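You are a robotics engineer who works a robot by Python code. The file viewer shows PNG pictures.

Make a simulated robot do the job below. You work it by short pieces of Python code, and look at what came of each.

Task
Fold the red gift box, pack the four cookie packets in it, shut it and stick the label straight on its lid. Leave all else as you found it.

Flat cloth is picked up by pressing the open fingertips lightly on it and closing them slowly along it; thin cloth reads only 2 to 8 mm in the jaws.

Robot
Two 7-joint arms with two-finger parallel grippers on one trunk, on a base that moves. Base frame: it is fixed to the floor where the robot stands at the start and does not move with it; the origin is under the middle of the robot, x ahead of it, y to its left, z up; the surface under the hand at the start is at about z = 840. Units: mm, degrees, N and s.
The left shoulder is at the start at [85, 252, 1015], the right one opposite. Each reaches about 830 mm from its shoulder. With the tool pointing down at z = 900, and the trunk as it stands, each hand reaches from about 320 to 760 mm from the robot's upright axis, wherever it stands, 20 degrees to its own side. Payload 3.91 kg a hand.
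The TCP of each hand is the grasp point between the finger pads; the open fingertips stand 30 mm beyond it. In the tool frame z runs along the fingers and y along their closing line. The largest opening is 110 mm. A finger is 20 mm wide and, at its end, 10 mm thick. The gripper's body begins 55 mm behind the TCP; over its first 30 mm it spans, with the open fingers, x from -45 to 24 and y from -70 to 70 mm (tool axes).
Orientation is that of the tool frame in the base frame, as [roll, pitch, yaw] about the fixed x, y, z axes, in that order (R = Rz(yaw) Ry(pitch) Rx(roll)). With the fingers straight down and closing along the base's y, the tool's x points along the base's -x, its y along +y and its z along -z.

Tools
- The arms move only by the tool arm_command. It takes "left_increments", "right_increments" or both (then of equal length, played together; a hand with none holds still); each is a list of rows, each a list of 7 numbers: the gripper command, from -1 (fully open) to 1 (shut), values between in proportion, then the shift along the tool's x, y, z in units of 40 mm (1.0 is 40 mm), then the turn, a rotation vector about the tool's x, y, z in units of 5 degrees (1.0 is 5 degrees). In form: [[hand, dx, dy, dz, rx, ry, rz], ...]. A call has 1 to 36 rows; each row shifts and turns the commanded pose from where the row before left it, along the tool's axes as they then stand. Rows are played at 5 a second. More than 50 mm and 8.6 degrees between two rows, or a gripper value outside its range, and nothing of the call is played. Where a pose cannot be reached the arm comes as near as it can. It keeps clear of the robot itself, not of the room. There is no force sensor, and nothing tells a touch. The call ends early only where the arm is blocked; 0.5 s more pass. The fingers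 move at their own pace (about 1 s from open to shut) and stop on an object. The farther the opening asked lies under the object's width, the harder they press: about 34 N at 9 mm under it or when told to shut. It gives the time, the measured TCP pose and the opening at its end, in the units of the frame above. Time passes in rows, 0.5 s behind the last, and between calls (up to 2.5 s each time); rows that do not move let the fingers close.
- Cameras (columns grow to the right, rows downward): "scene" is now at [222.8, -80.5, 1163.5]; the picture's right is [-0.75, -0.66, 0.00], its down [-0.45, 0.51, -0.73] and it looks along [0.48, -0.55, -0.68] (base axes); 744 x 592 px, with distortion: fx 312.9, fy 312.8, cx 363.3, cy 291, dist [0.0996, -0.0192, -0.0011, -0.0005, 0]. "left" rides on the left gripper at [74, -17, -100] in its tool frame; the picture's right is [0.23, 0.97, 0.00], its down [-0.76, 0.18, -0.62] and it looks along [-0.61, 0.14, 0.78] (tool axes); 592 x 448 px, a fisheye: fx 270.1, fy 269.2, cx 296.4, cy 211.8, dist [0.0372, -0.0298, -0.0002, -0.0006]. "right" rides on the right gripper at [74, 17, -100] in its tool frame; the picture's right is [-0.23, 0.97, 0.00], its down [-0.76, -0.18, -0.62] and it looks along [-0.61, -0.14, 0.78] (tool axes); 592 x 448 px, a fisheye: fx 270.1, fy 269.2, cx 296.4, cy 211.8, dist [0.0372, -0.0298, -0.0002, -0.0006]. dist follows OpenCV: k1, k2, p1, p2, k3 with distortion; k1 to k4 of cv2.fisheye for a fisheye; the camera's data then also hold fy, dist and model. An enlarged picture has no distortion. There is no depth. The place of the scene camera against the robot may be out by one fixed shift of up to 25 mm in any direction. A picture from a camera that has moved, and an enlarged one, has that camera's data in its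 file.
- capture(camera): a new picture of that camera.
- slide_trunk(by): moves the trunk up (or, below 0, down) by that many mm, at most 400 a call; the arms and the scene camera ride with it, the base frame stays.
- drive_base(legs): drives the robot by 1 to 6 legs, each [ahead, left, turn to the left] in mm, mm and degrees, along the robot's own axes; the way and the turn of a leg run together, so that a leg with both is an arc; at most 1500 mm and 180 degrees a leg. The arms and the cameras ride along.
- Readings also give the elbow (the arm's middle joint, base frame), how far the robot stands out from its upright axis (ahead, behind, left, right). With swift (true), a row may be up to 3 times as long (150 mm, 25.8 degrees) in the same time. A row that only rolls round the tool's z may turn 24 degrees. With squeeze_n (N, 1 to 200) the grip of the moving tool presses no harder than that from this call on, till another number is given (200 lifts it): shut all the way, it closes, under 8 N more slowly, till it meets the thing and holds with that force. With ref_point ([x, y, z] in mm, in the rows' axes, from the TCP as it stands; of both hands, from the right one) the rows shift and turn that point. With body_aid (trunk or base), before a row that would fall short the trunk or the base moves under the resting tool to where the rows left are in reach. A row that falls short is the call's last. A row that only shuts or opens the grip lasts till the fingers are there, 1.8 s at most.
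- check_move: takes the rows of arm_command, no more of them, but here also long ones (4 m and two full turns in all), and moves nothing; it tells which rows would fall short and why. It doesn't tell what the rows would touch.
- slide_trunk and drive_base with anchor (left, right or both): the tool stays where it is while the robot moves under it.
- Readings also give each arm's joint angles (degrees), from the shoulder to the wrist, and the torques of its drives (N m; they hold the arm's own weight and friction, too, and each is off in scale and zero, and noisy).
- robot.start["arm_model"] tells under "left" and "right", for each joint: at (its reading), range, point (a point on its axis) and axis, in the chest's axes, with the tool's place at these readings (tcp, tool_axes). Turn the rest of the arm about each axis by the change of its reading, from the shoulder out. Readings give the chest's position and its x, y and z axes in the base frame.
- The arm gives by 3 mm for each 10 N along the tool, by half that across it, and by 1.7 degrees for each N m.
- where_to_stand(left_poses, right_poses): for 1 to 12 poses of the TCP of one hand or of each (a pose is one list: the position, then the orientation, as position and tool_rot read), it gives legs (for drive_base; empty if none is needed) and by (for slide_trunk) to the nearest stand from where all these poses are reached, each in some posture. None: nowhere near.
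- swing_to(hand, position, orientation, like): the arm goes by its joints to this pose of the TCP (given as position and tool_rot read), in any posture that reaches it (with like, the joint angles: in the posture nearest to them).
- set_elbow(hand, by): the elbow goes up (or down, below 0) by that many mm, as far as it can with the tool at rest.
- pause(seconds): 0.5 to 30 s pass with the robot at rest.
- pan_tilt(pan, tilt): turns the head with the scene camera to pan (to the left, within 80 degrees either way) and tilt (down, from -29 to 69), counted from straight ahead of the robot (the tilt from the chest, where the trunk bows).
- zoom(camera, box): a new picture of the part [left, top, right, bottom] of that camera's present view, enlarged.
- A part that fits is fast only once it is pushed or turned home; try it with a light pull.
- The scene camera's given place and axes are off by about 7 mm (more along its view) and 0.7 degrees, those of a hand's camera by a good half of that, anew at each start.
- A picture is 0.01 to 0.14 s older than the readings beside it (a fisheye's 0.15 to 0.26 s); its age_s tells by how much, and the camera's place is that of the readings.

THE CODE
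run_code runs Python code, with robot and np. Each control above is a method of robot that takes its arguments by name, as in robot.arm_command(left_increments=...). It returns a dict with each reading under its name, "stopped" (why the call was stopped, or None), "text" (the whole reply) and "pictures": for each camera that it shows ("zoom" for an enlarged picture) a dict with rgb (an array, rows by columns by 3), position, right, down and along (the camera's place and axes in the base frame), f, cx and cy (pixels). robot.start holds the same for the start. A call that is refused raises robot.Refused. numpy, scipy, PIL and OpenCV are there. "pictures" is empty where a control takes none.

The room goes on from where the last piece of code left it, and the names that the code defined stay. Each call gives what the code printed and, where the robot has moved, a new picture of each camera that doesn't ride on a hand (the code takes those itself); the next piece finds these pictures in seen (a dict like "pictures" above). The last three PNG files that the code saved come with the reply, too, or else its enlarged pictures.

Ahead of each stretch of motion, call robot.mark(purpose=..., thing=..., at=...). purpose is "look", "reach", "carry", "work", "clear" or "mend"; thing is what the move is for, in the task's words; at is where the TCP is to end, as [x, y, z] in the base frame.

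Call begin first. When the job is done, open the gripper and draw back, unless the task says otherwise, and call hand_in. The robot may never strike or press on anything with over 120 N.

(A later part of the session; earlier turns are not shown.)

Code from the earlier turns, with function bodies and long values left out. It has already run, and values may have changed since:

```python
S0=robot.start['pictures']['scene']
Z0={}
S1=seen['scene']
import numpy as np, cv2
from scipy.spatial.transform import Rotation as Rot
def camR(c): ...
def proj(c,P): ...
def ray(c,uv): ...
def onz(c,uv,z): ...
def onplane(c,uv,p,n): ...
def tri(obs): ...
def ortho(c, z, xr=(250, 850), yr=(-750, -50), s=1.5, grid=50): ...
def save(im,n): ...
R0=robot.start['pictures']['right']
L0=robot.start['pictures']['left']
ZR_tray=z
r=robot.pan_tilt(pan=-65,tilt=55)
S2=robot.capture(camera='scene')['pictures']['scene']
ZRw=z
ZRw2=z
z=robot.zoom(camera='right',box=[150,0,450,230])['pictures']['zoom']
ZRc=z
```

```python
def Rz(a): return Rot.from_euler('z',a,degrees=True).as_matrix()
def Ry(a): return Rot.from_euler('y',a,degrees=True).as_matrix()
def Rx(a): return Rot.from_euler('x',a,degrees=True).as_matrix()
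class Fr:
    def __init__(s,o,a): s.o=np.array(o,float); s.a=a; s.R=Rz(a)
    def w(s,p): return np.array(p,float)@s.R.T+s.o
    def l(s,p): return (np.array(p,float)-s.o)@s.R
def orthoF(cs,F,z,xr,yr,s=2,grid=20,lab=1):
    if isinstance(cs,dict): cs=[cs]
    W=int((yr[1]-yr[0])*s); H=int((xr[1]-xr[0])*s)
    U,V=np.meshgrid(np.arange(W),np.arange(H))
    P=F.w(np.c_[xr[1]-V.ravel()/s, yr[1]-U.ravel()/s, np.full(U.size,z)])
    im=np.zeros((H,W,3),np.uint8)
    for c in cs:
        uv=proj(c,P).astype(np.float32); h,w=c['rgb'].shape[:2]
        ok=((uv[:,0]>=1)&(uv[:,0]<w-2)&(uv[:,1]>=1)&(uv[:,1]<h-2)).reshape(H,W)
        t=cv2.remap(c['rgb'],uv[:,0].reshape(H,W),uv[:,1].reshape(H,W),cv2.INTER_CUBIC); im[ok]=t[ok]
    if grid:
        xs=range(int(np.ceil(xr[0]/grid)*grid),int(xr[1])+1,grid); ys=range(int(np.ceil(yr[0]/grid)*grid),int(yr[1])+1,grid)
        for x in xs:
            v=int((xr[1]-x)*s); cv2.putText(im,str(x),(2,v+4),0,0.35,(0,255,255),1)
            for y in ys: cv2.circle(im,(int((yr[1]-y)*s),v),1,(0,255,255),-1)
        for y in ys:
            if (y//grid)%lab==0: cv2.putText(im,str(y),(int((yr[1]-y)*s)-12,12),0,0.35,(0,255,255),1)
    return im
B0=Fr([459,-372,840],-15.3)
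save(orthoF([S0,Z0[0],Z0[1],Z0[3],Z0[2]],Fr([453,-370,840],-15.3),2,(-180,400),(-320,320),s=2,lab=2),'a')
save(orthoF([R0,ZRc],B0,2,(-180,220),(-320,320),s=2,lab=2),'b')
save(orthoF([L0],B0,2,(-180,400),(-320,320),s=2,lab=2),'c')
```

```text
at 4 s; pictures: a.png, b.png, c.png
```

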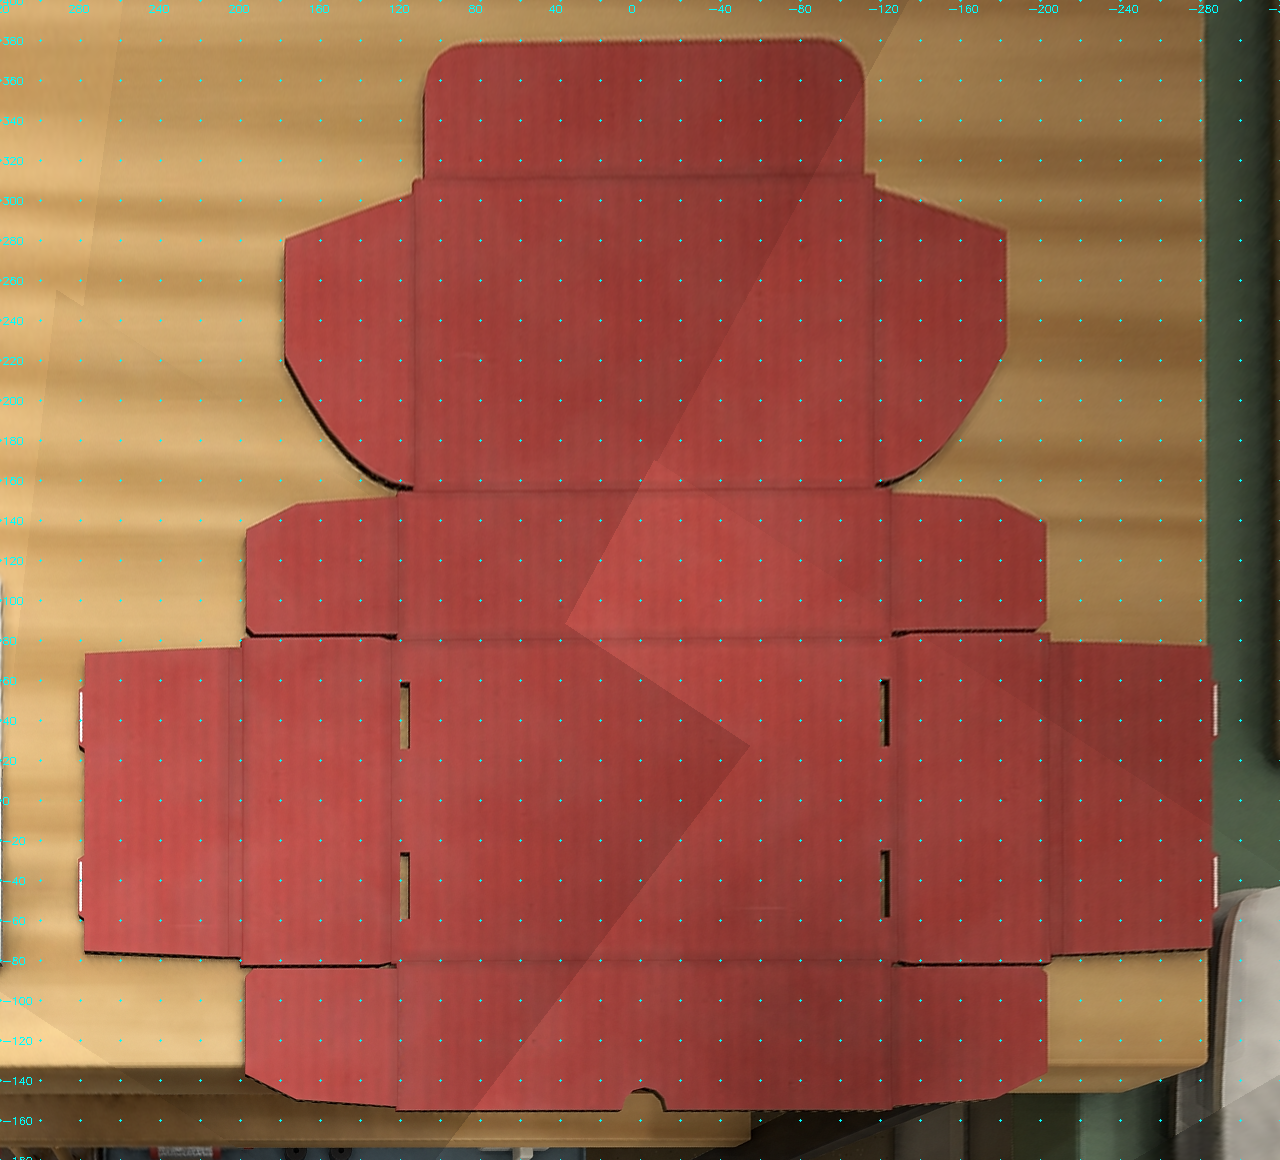

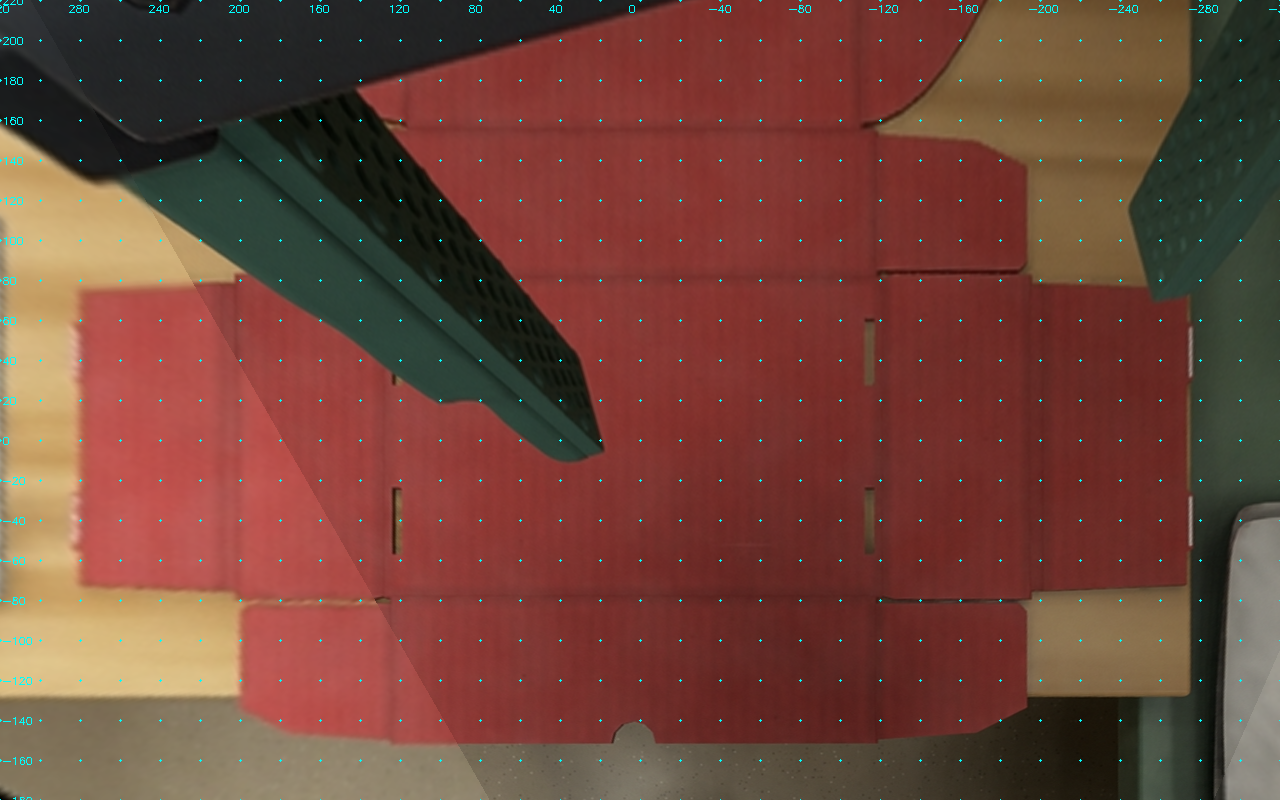

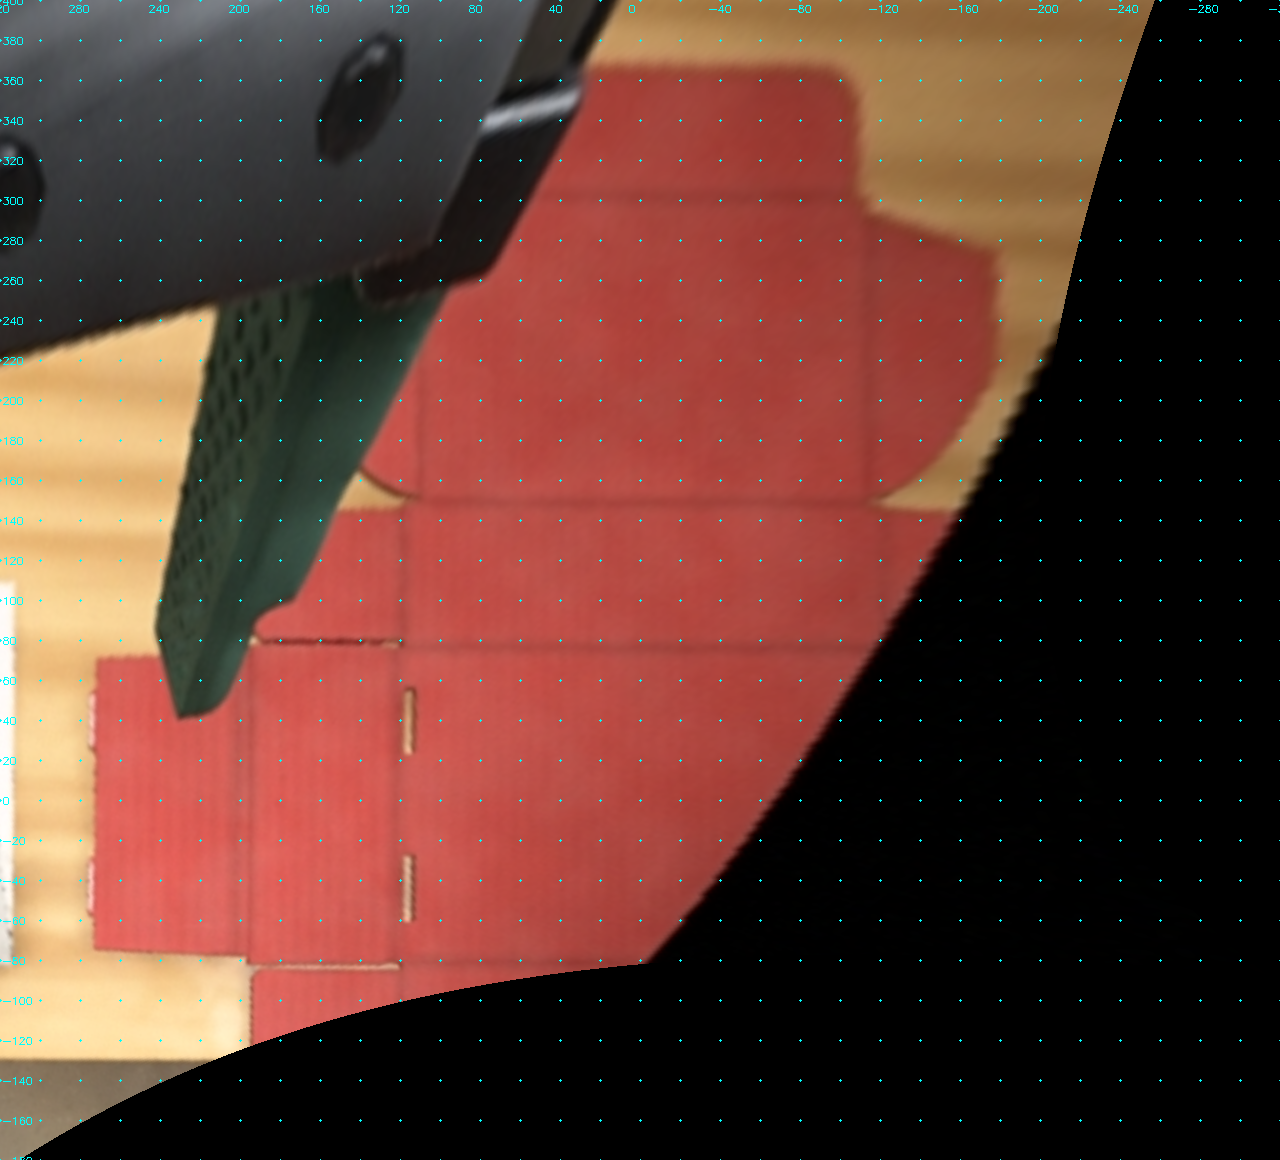

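```python
T=Fr([459,-370.5,840],-15.3)   # table frame = first place of the blank
br=onz(S1,[453,453],840)[0]; bl=onz(S1,[169,335],840)[0]
print('card bottom',T.l(br),T.l(bl))
e=(bl-br)/np.linalg.norm(bl-br)
tl=onplane(S1,[196,128],bl,e)[0]; print('card top left',T.l(tl))
print('tr edge',T.l(onplane(S1,[521,192],br,e)[0]))
print('foot of card', T.l(onz(S0,[127,323],840)))
# green table: tray corner, shirt
print('tray corner',*(lambda r:(T.l(r[0]),r[1]))(tri([(Z0[1],[530,225]),(ZRw2,[412,541])])))
print('shirt corner',*(lambda r:(T.l(r[0]),r[1]))(tri([(Z0[1],[592,308]),(ZRw2,[429,470])])))
for z in (760,790): print('green edge',z,T.l(onz(ZRw2,[[385,0],[460,370]],z)))
print('feet',onz(ZRw,[[341,120],[359,118],[343,50]],20))
print('white tray', T.l(onz(ZR_tray,[[386,97],[292,85]],855)), T.l(onz(S0,[[55,215],[40,280]],855)))
print('table far', T.l(onz(S0,[[352,146],[0,213]],840)), 'left corner',T.l(onz(S1,[[36,316]],840)))
AM=robot.start['arm_model']
def fk_chest(h,q,full=False):
    m=AM[h]; R=np.eye(3); t=np.zeros(3); pts=[]
    for i in range(7):
        a=np.array(m['axis'][i]); a=a/np.linalg.norm(a); p=np.array(m['point'][i])
        pts.append(R@p+t)
        Ri=Rot.from_rotvec(a*np.radians(q[i]-m['at'][i])).as_matrix()
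        t=t+R@(p-Ri@p); R=R@Ri
    P=R@np.array(m['tcp'])+t; RR=R@np.array(m['tool_axes']).T
    return (P,RR,np.array(pts)) if full else (P,RR)
st=robot.start
for h in ('left','right'):
    P,RR,pts=fk_chest(h,st[h+'_joint angles'],True)
    C=np.array(st['chest axes']).T; c=np.array(st['chest position'])
    print(h,C@P+c,Rot.from_matrix(C@RR).as_euler('xyz',degrees=True)); print(pts@C.T+c)
```

```text
card bottom [-84.59 316.54   0.  ] [-85.55 749.25   0.  ]
card top left [ 65.19 749.58 262.56]
tr edge [226.49 317.23 188.02]
foot of card [[105.41 318.76   0.  ]]
tray corner [  30.63 -344.13   10.28] [3.5, 3.5]
shirt corner [ -50.96 -300.24    3.53] [5.0, 5.0]
green edge 760 [[-324.9  -271.79  -80.  ]
 [-130.89 -275.1   -80.  ]]
green edge 790 [[-310.5  -260.17  -50.  ]
 [-130.79 -263.24  -50.  ]]
feet [[  95.48 -154.34   20.  ]
 [ 109.97  -62.28   20.  ]
 [-101.37 -140.72   20.  ]]
white tray [[281.81 613.5   15.  ]
 [253.07 405.88  15.  ]] [[440.72 384.11  15.  ]
 [239.41 399.    15.  ]]
table far [[ 524.19 -288.41    0.  ]
 [ 530.39  469.11    0.  ]] left corner [[-136.72  969.02    0.  ]]
left [ 482.91  -42.7  1061.92] [-179.96    0.    179.94]
[[  85.    181.5  1015.45]
 [  85.    251.5  1015.45]
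 [ 179.6   253.03 1047.26]
 [ 397.89  228.17 1130.42]
 [ 444.14  147.3  1173.79]
 [ 482.9   -42.56 1251.89]
 [ 482.93  -42.6  1196.88]]
right [ 376.69 -465.16 1066.75] [-179.98    0.08 -179.93]
[[  85.   -182.5  1015.45]
 [  85.   -252.5  1015.45]
 [  80.64 -344.09 1054.86]
 [  97.62 -554.16 1158.64]
 [ 191.03 -542.98 1199.98]
 [ 376.32 -465.16 1256.73]
 [ 376.49 -465.16 1201.74]]
at 4 s; pictures: none, as the robot has not moved
```

```python
def eul(R): return Rot.from_matrix(R).as_euler('xyz',degrees=True)
def fromeul(e): return Rot.from_euler('xyz',e,degrees=True).as_matrix()
ST={'r':None}
def upd(r):
    if 'left_position' in r: ST['r']=r
    return r
upd(r)
def meas(h): r=ST['r']; return np.array(r[h+'_position'],float),fromeul(r[h+'_tool_rot'])
def boxpts(lo,hi): return np.array([[x,y,z] for x in (lo[0],hi[0]) for y in (lo[1],hi[1]) for z in (lo[2],hi[2])],float)
EDG=[(i,j) for i in range(8) for j in range(i+1,8) if bin(i^j).count('1')==1]
def gsol(h,o):
    s=-1 if h=='left' else 1
    return {'f+':([-10,o/2,-5],[10,o/2+10,30]),'f-':([-10,-o/2-10,-5],[10,-o/2,30]),
     'F+':([-11,o/2,-55],[11,o/2+16,-5]),'F-':([-11,-o/2-16,-55],[11,-o/2,-5]),
     'body':([-45,-70,-85],[24,70,-55]),'hous':([-45,-62,-118],[30,62,-85]),
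     'wrist':([-45,-45,-235],[45,45,-118]),'cam':([50,s*17-25,-145],[100,s*17+25,-85])}
def drawg(im,c,h,p,R,o,col=(255,255,0)):
    for k,(lo,hi) in gsol(h,o).items():
        P=boxpts(lo,hi)@R.T+p
        for i,j in EDG: drawl(im,c,[P[i],P[j]],col)
    return im
def drawl(im,c,P,col,closed=False,th=1):
    P=[np.array(p,float) for p in P]
    if closed: P=P+[P[0]]
    for a,b in zip(P[:-1],P[1:]):
        uv=proj(c,np.linspace(a,b,9))
        for u,v in zip(uv[:-1],uv[1:]):
            if max(abs(u).max(),abs(v).max())<5000: cv2.line(im,tuple((u*16).astype(int).tolist()),tuple((v*16).astype(int).tolist()),col,th,cv2.LINE_AA,4)
def scaled(c,k):
    d=dict(c); d['rgb']=cv2.resize(c['rgb'],None,fx=k,fy=k,interpolation=cv2.INTER_CUBIC); d['f']=c['f']*k; d['fy']=c.get('fy',c['f'])*k; d['cx']=(c['cx']+.5)*k-.5; d['cy']=(c['cy']+.5)*k-.5; return d
c=scaled(S1,1.6); im=c['rgb'].copy(); drawg(im,c,'left',*meas('left'),110); save(im,'a')
c=scaled(S0,1.6); im=c['rgb'].copy(); drawg(im,c,'left',*meas('left'),110);drawg(im,c,'right',*meas('right'),110); save(im,'b')
c=scaled(R0,2); im=c['rgb'].copy(); drawg(im,c,'right',*meas('right'),110); save(im,'c')
```

```text
at 4 s; pictures: a.png, b.png, c.png
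```

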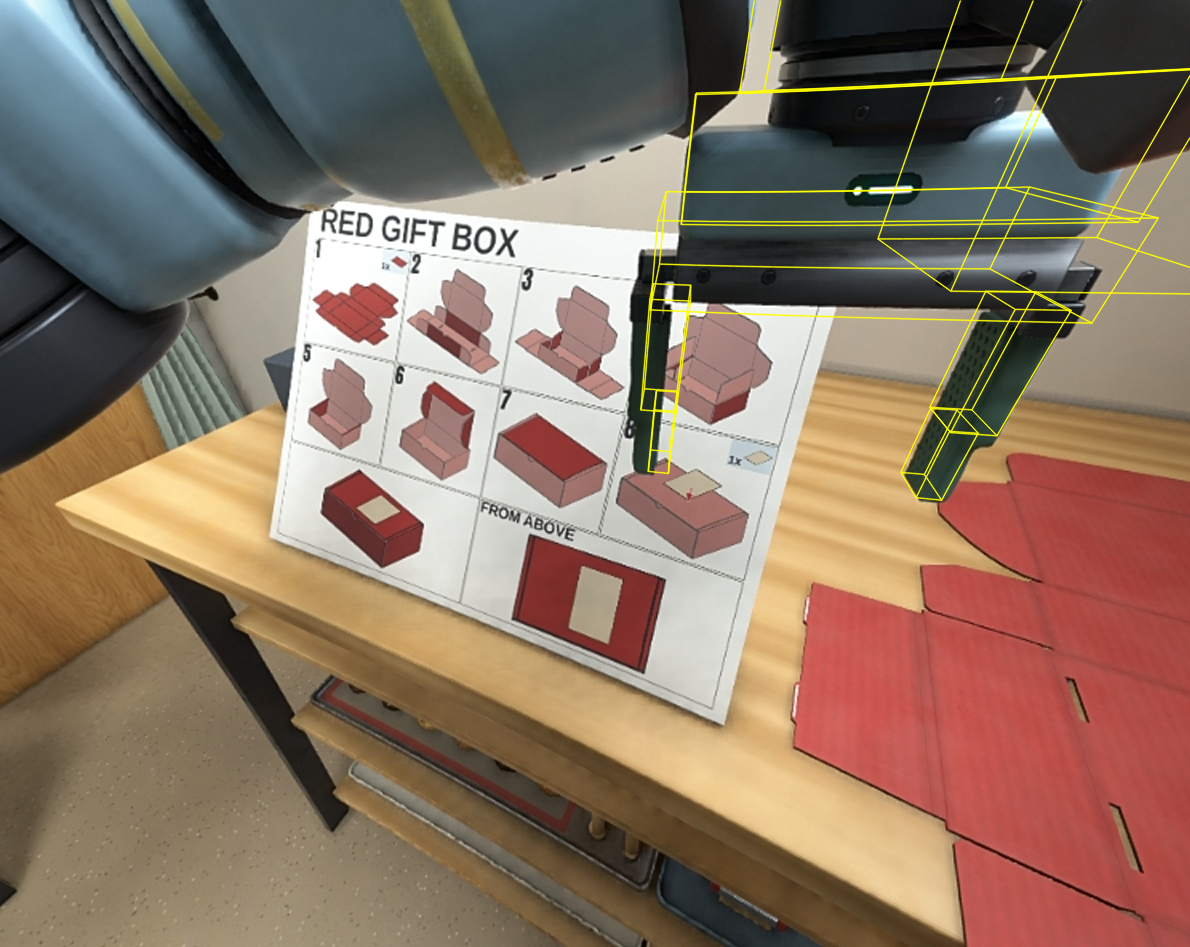

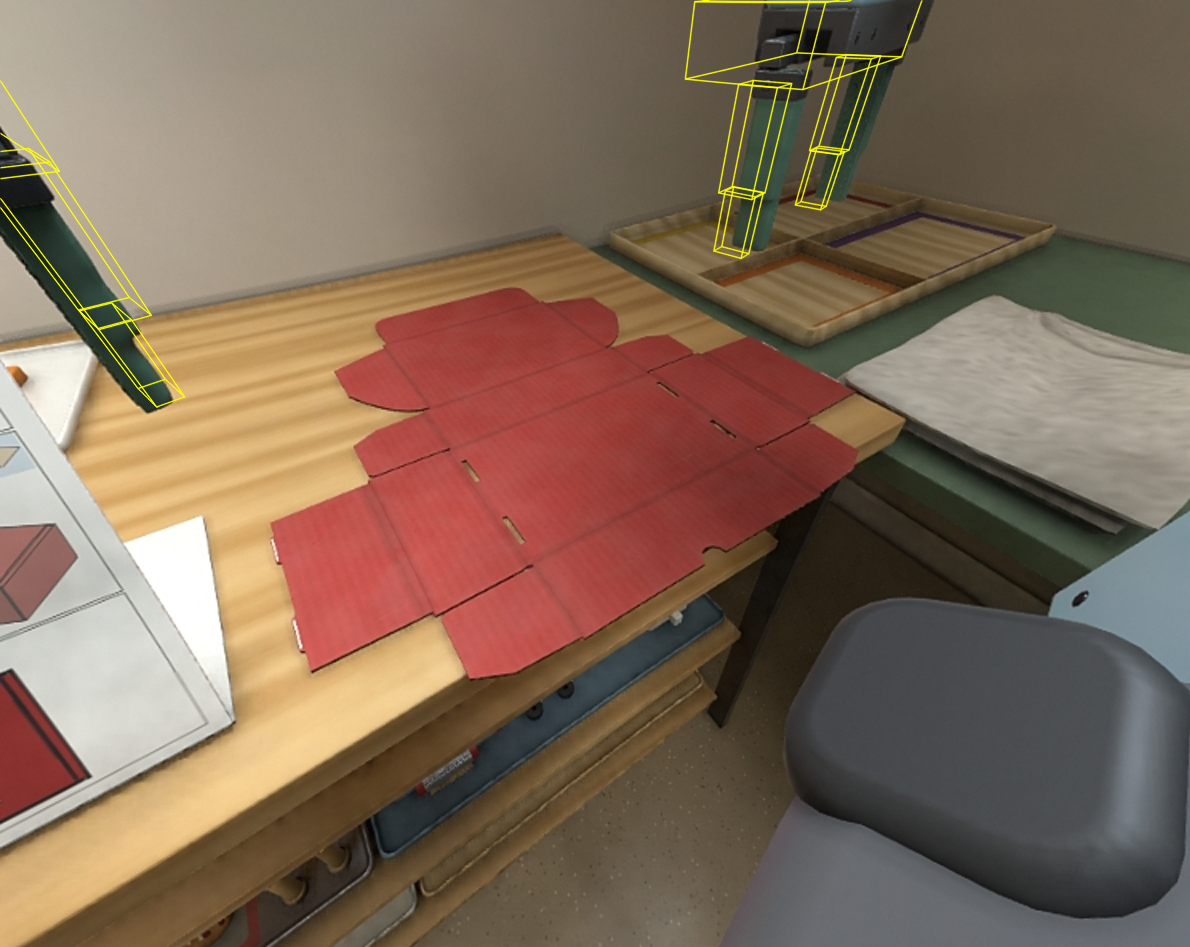

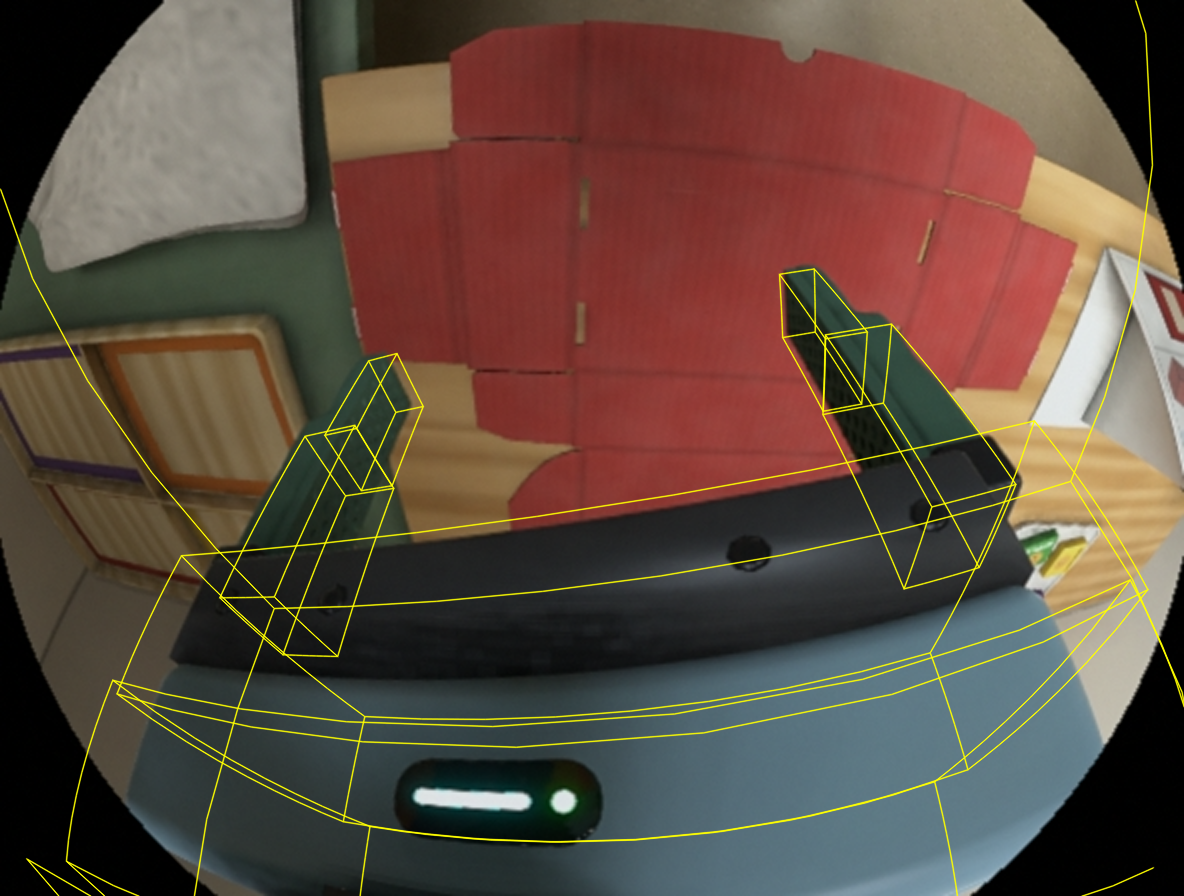

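```python
def leg_to(xy,hd):
    x,y,h=ST['r']['robot x, y, heading']; d=Rz(-h)[:2,:2]@(np.array(xy[:2])-[x,y]); th=np.radians(hd-h)
    if abs(th)>1e-3:
        V=np.array([[np.sin(th),-(1-np.cos(th))],[1-np.cos(th),np.sin(th)]])/th; d=np.linalg.solve(V,d)
    return [float(d[0]),float(d[1]),float(hd-h)]
def show(r=None):
    r=r or ST['r']
    print('t',r['clock'],'stopped',r['stopped'],'robot',r['robot x, y, heading'])
    for h in ('left','right'):
        print(h,r[h+'_position'],r[h+'_tool_rot'],'open',r[h+'_opening'],'q',r[h+'_joint angles'],'tq',r[h+'_joint torques'])
lg=leg_to(T.w([-535,30,0]),-15.3); print(lg)
robot.mark(purpose='reach',thing='red gift box',at=T.w([-55,-10,220]).tolist())
r=upd(robot.drive_base(legs=[lg])); show()
r=upd(robot.slide_trunk(by=130)); print(r['text'])
r=upd(robot.pan_tilt(pan=0,tilt=50))
```

```text
[-24.567632701527216, -205.85259924634394, -15.4]
t 6.3 stopped None robot [-48.8, -203.1, -15.1]
left [401.8, -367.2, 1062.2] [179.9, -0.1, 164.8] open 110.1 q [143.5, 0.9, -72.1, 73.7, -76.1, 111.9, -101.6] tq [17.48, 3.34, 3.02, -1.51, 0.16, -0.23, -0.34]
right [190.7, -749.3, 1066.2] [-180.0, 0.1, 164.9] open 110.2 q [41.3, 113.4, 18.5, 105.9, 120.4, -105.7, 22.7] tq [7.51, 16.67, 4.91, -3.11, 0.15, -0.12, -0.02]
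clock: 8.4
left_position: [402.9, -368.5, 1190.4]
left_tool_rot: [-180.0, -0.1, 164.9]
left_opening: 110.1
left_joint angles: [133.9, -1.1, -70.2, 67.4, -80.1, 114.0, -106.3]
left_joint torques: [18.75, 3.5, 3.19, -2.09, 0.22, -0.15, -0.28]
left_elbow: [370.7, -91.4, 1250.7]
right_position: [190.6, -750.2, 1196.0]
right_tool_rot: [180.0, 0.0, 164.9]
right_opening: 110.2
right_joint angles: [27.6, 118.4, 18.7, 101.5, 122.6, -101.6, 19.5]
right_joint torques: [9.22, 16.75, 5.03, -3.61, 0.23, -0.2, -0.06]
right_elbow: [-110.3, -746.1, 1305.2]
trunk travel left (down, up): [-405.0, 109.0]
robot x, y, heading: [-48.8, -203.3, -15.1]
stands out: [530.0, 289.0, 313.0, 616.0]
chest position: [-8.2, -214.6, 1151.3]
chest axes: [[0.865, -0.2331, -0.4444], [0.2603, 0.9655, 0.0001], [0.429, -0.1158, 0.8958]]
head pan, tilt: [-65.0, 55.1]
at 10 s; pictures: scene
```

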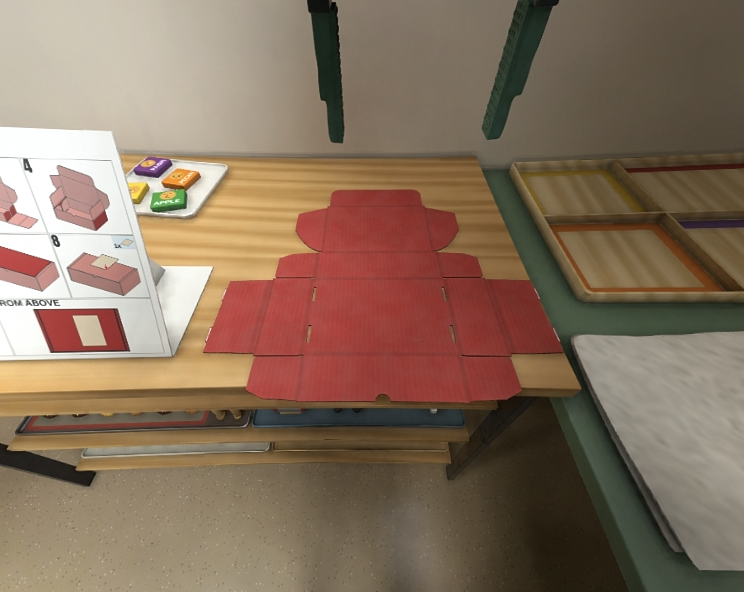

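```python
S3=seen['scene']; print(S3['position'],S3['along'],T.l(S3['position']))
def cap(c): return robot.capture(camera=c)['pictures'][c]
def zm(c,b): return robot.zoom(camera=c,box=[float(x) for x in b])['pictures']['zoom']
Z3t=zm('scene',[110,135,240,235]); save(Z3t['rgb'],'a')
Z3=zm('scene',[190,150,580,440])
Z3f=zm('scene',[290,0,570,200])
L3=cap('left'); R3=cap('right'); ZL3=zm('left',[130,0,470,260]); print({k:v for k,v in ZL3.items() if k!='rgb'})
save(ZL3['rgb'],'b')
save(orthoF([L3,ZL3],T,2,(-180,400),(-320,320),s=2,lab=2),'c')
```

```text
[ 151.  -257.4 1285.2] [ 0.62 -0.17 -0.77] [-326.93   27.82  445.2 ]
{'position': array([ 328.4, -366.6, 1291.2]), 'right': array([ 0.03,  1.  , -0.  ]), 'down': array([ 0.78, -0.02,  0.62]), 'along': array([ 0.62, -0.02, -0.78]), 'f': 303.5, 'cx': 286.3, 'cy': 451.2, 'age_s': 0.195}
at 10 s; pictures: a.png, b.png, c.png
```

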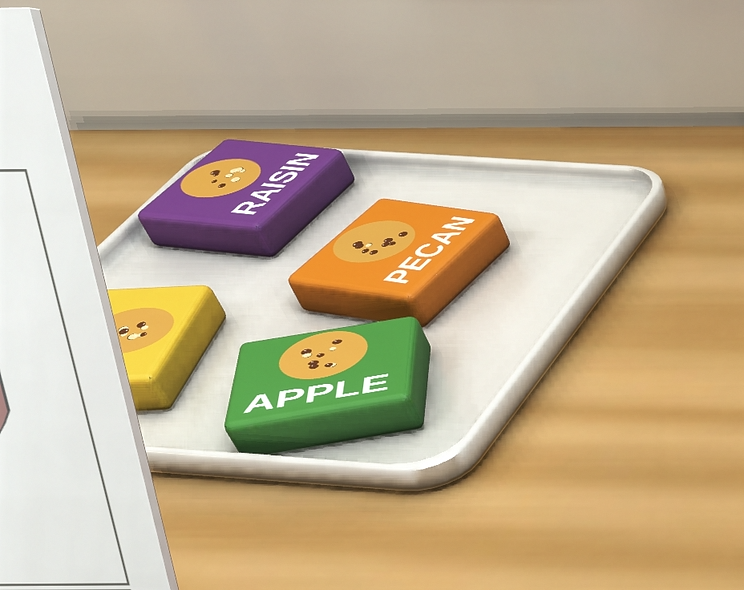

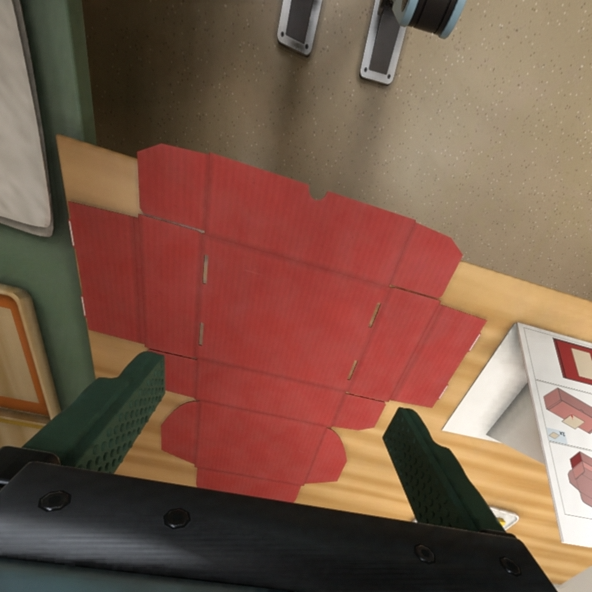

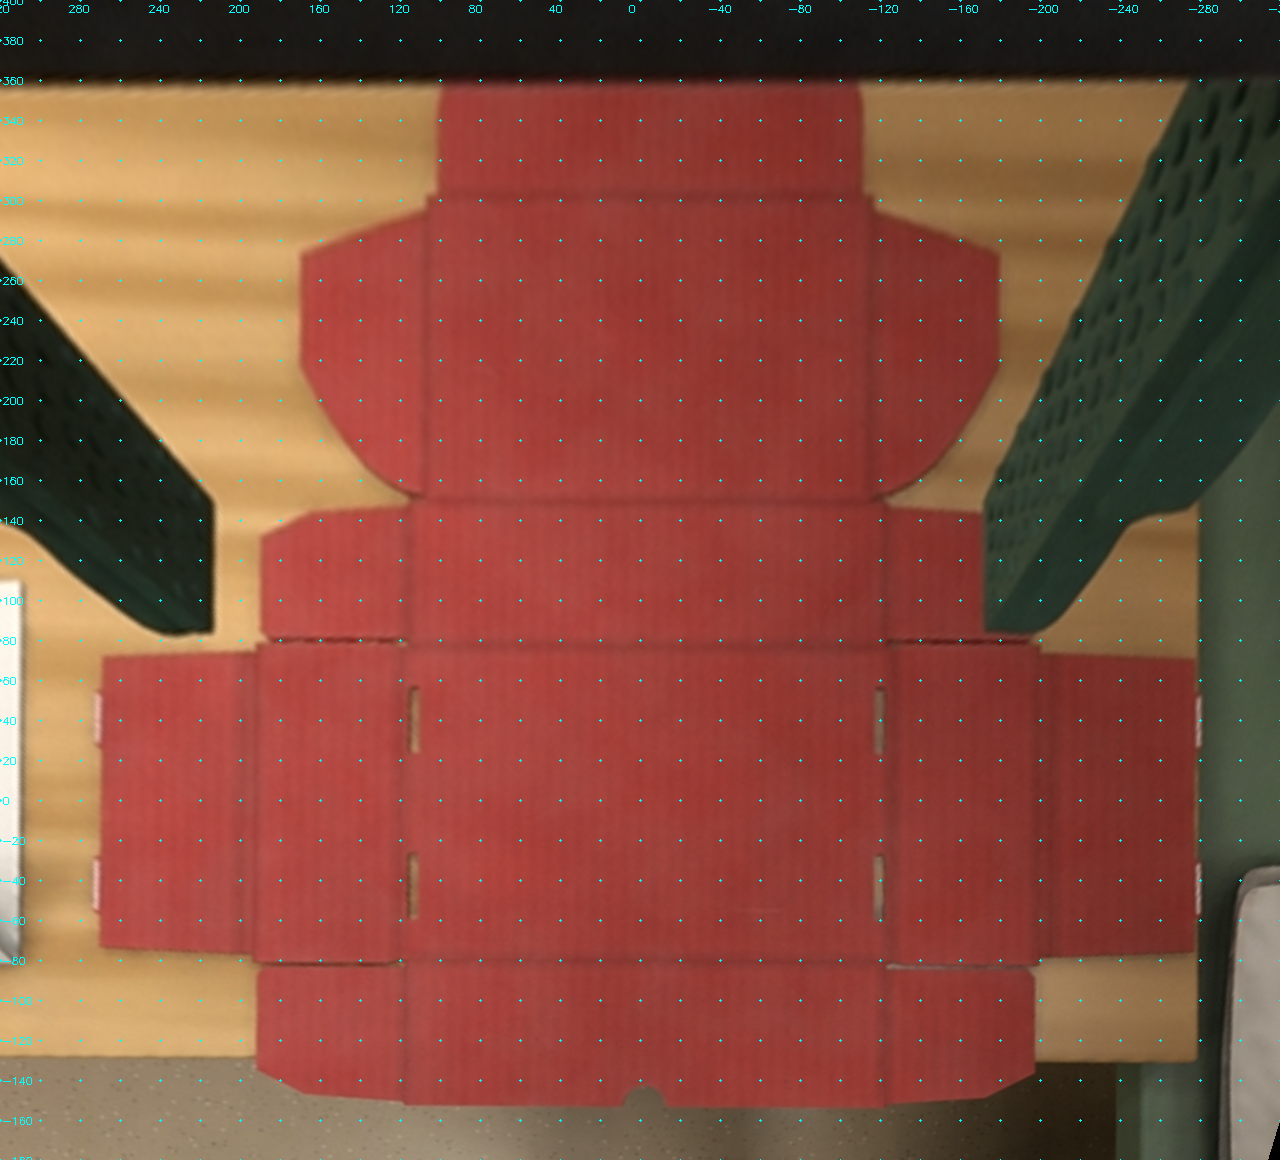

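```python
save(orthoF([S3,Z3],T,2,(-180,400),(-320,320),s=2,lab=2),'a')
Z3f=zm('scene',[300,60,540,160]); im=Z3f['rgb'].copy(); drawg(im,Z3f,'left',*meas('left'),110.1)
c=scaled(Z3f,1.6); save(c['rgb'],'b'); Z3f16=c; print(c['rgb'].shape)
P3={h:meas(h) for h in ('left','right')}
ZLf=zm('left',[130,100,450,260]); ZRf=zm('right',[140,100,460,260])
im=np.hstack([drawg(ZLf['rgb'].copy(),ZLf,'left',*meas('left'),110.1),drawg(ZRf['rgb'].copy(),ZRf,'right',*meas('right'),110.2)]); save(im,'c')
```

```text
(944, 1190, 3)
at 10 s; pictures: a.png, b.png, c.png
```

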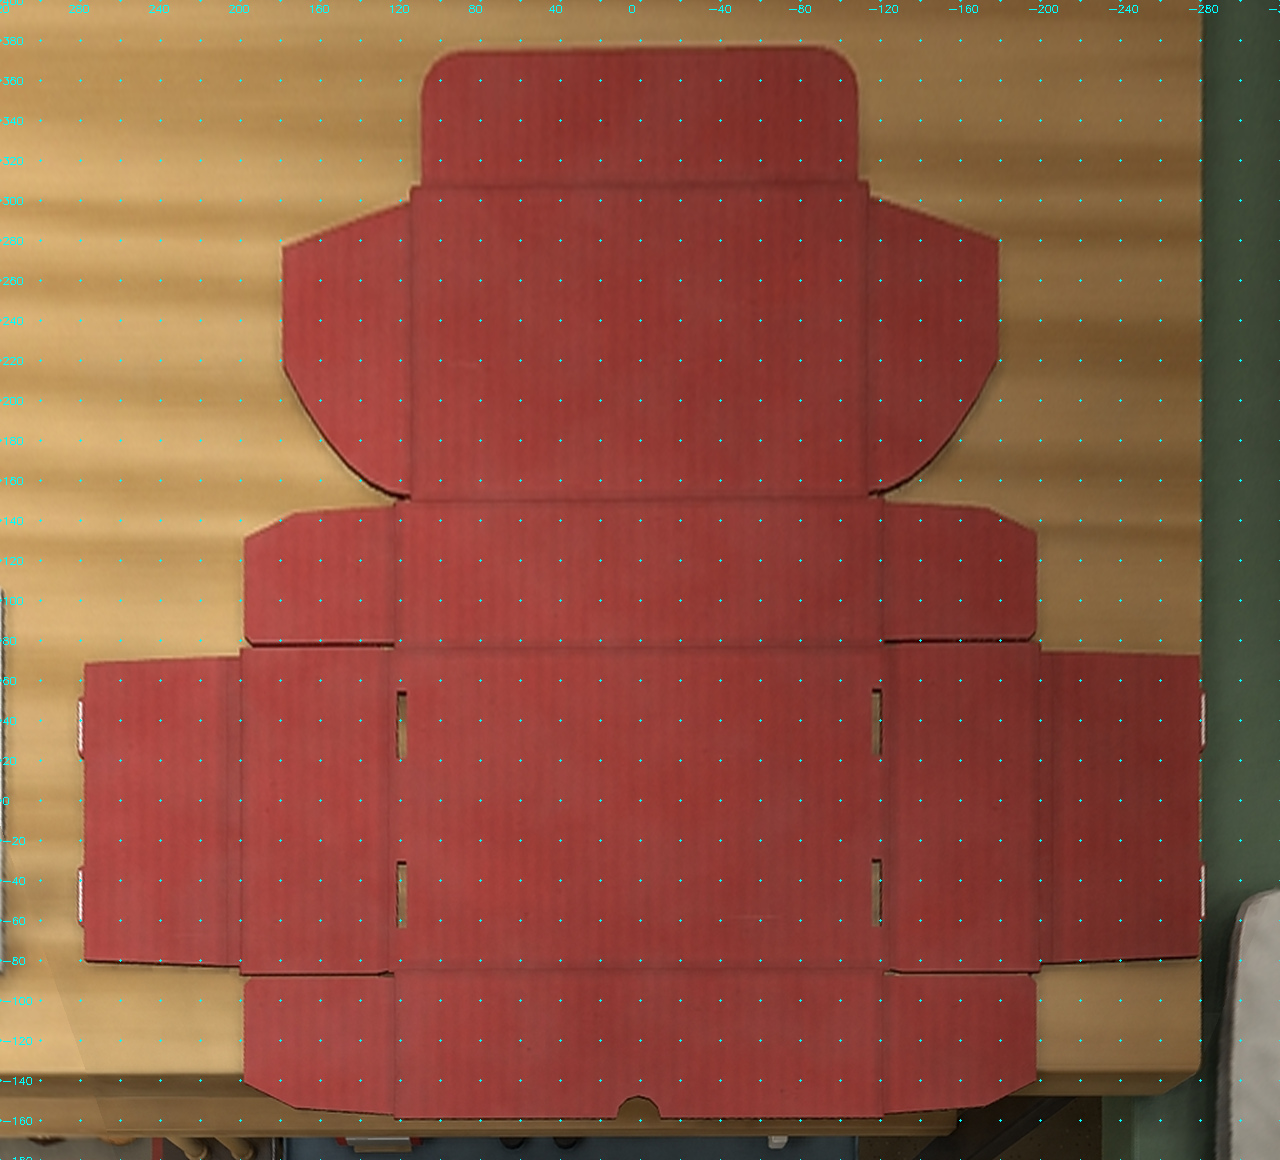

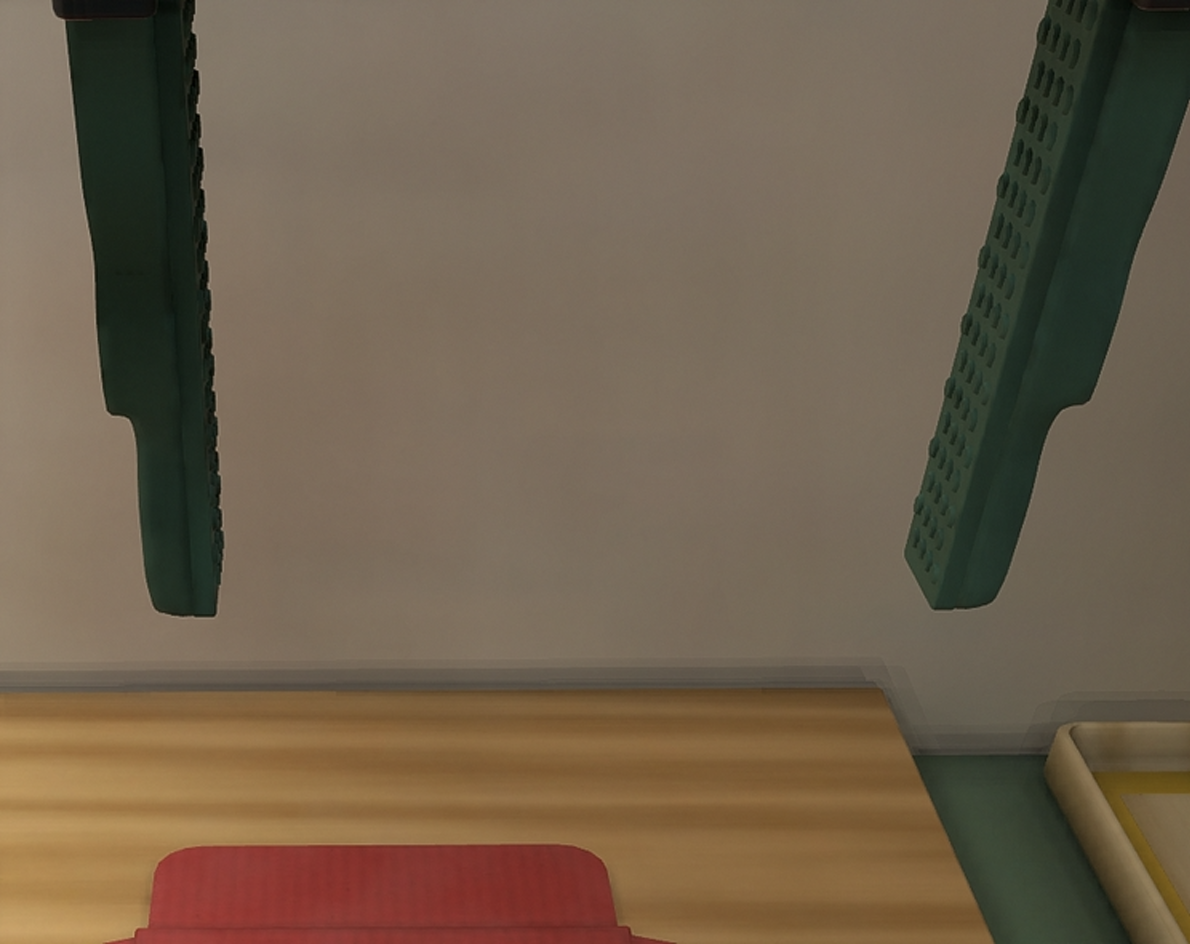

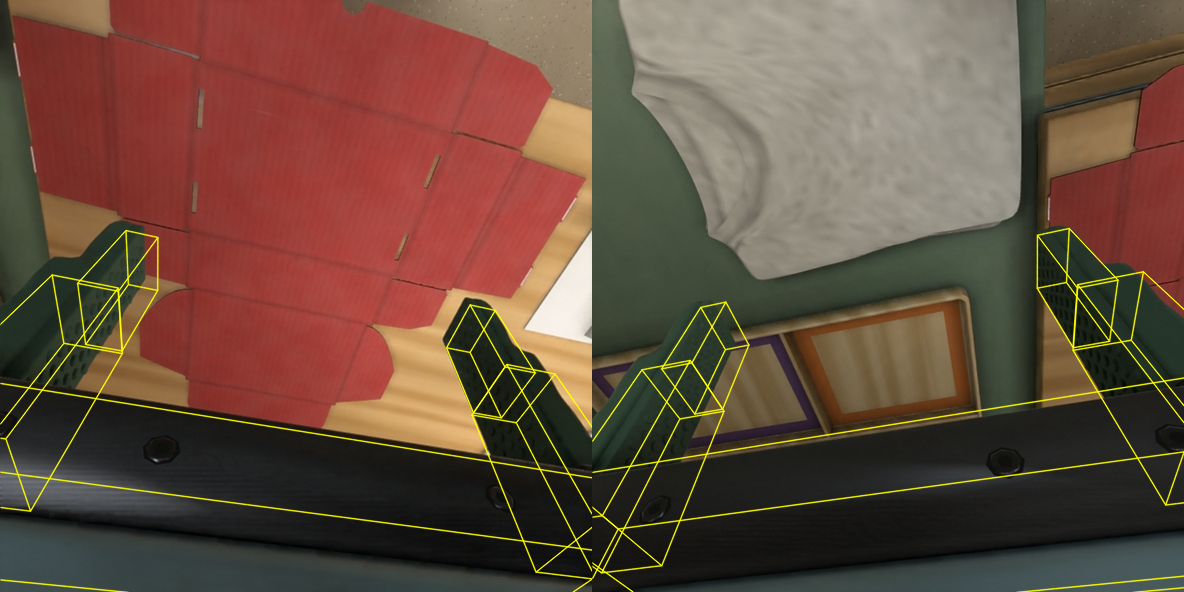

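```python
FZ={}
ims=[]
for h,c in (('left',L3),('right',R3)):
    p,R=meas(h); row=[]
    for sg in (-1,1):
        uv=proj(c,p+R@np.array([0,sg*57,28]))[0]
        z=zm(h,[uv[0]-45,uv[1]-40,uv[0]+45,uv[1]+50]); FZ[h,sg]=z
        im=z['rgb'].copy(); im=np.clip((im/255.)**0.6*255,0,255).astype(np.uint8)
        for x in (-10,10):
            u=proj(z,p+R@np.array([x,sg*55,30]))[0]; cv2.circle(im,tuple(u.round().astype(int).tolist()),3,(255,255,0),1); print(h,sg,x,u)
        row.append(im)
    ims.append(np.hstack(row))
save(np.vstack(ims),'a'); print(im.shape)
```

```text
left -1 -10 [351.24 373.2 ]
left -1 10 [352.   189.41]
left 1 -10 [207.76 333.26]
left 1 10 [294.62 175.44]
right -1 -10 [382.08 334.02]
right -1 10 [296.95 175.09]
right 1 -10 [239.23 373.33]
right 1 10 [239.67 191.19]
(592, 592, 3)
at 10 s; pictures: a.png
```

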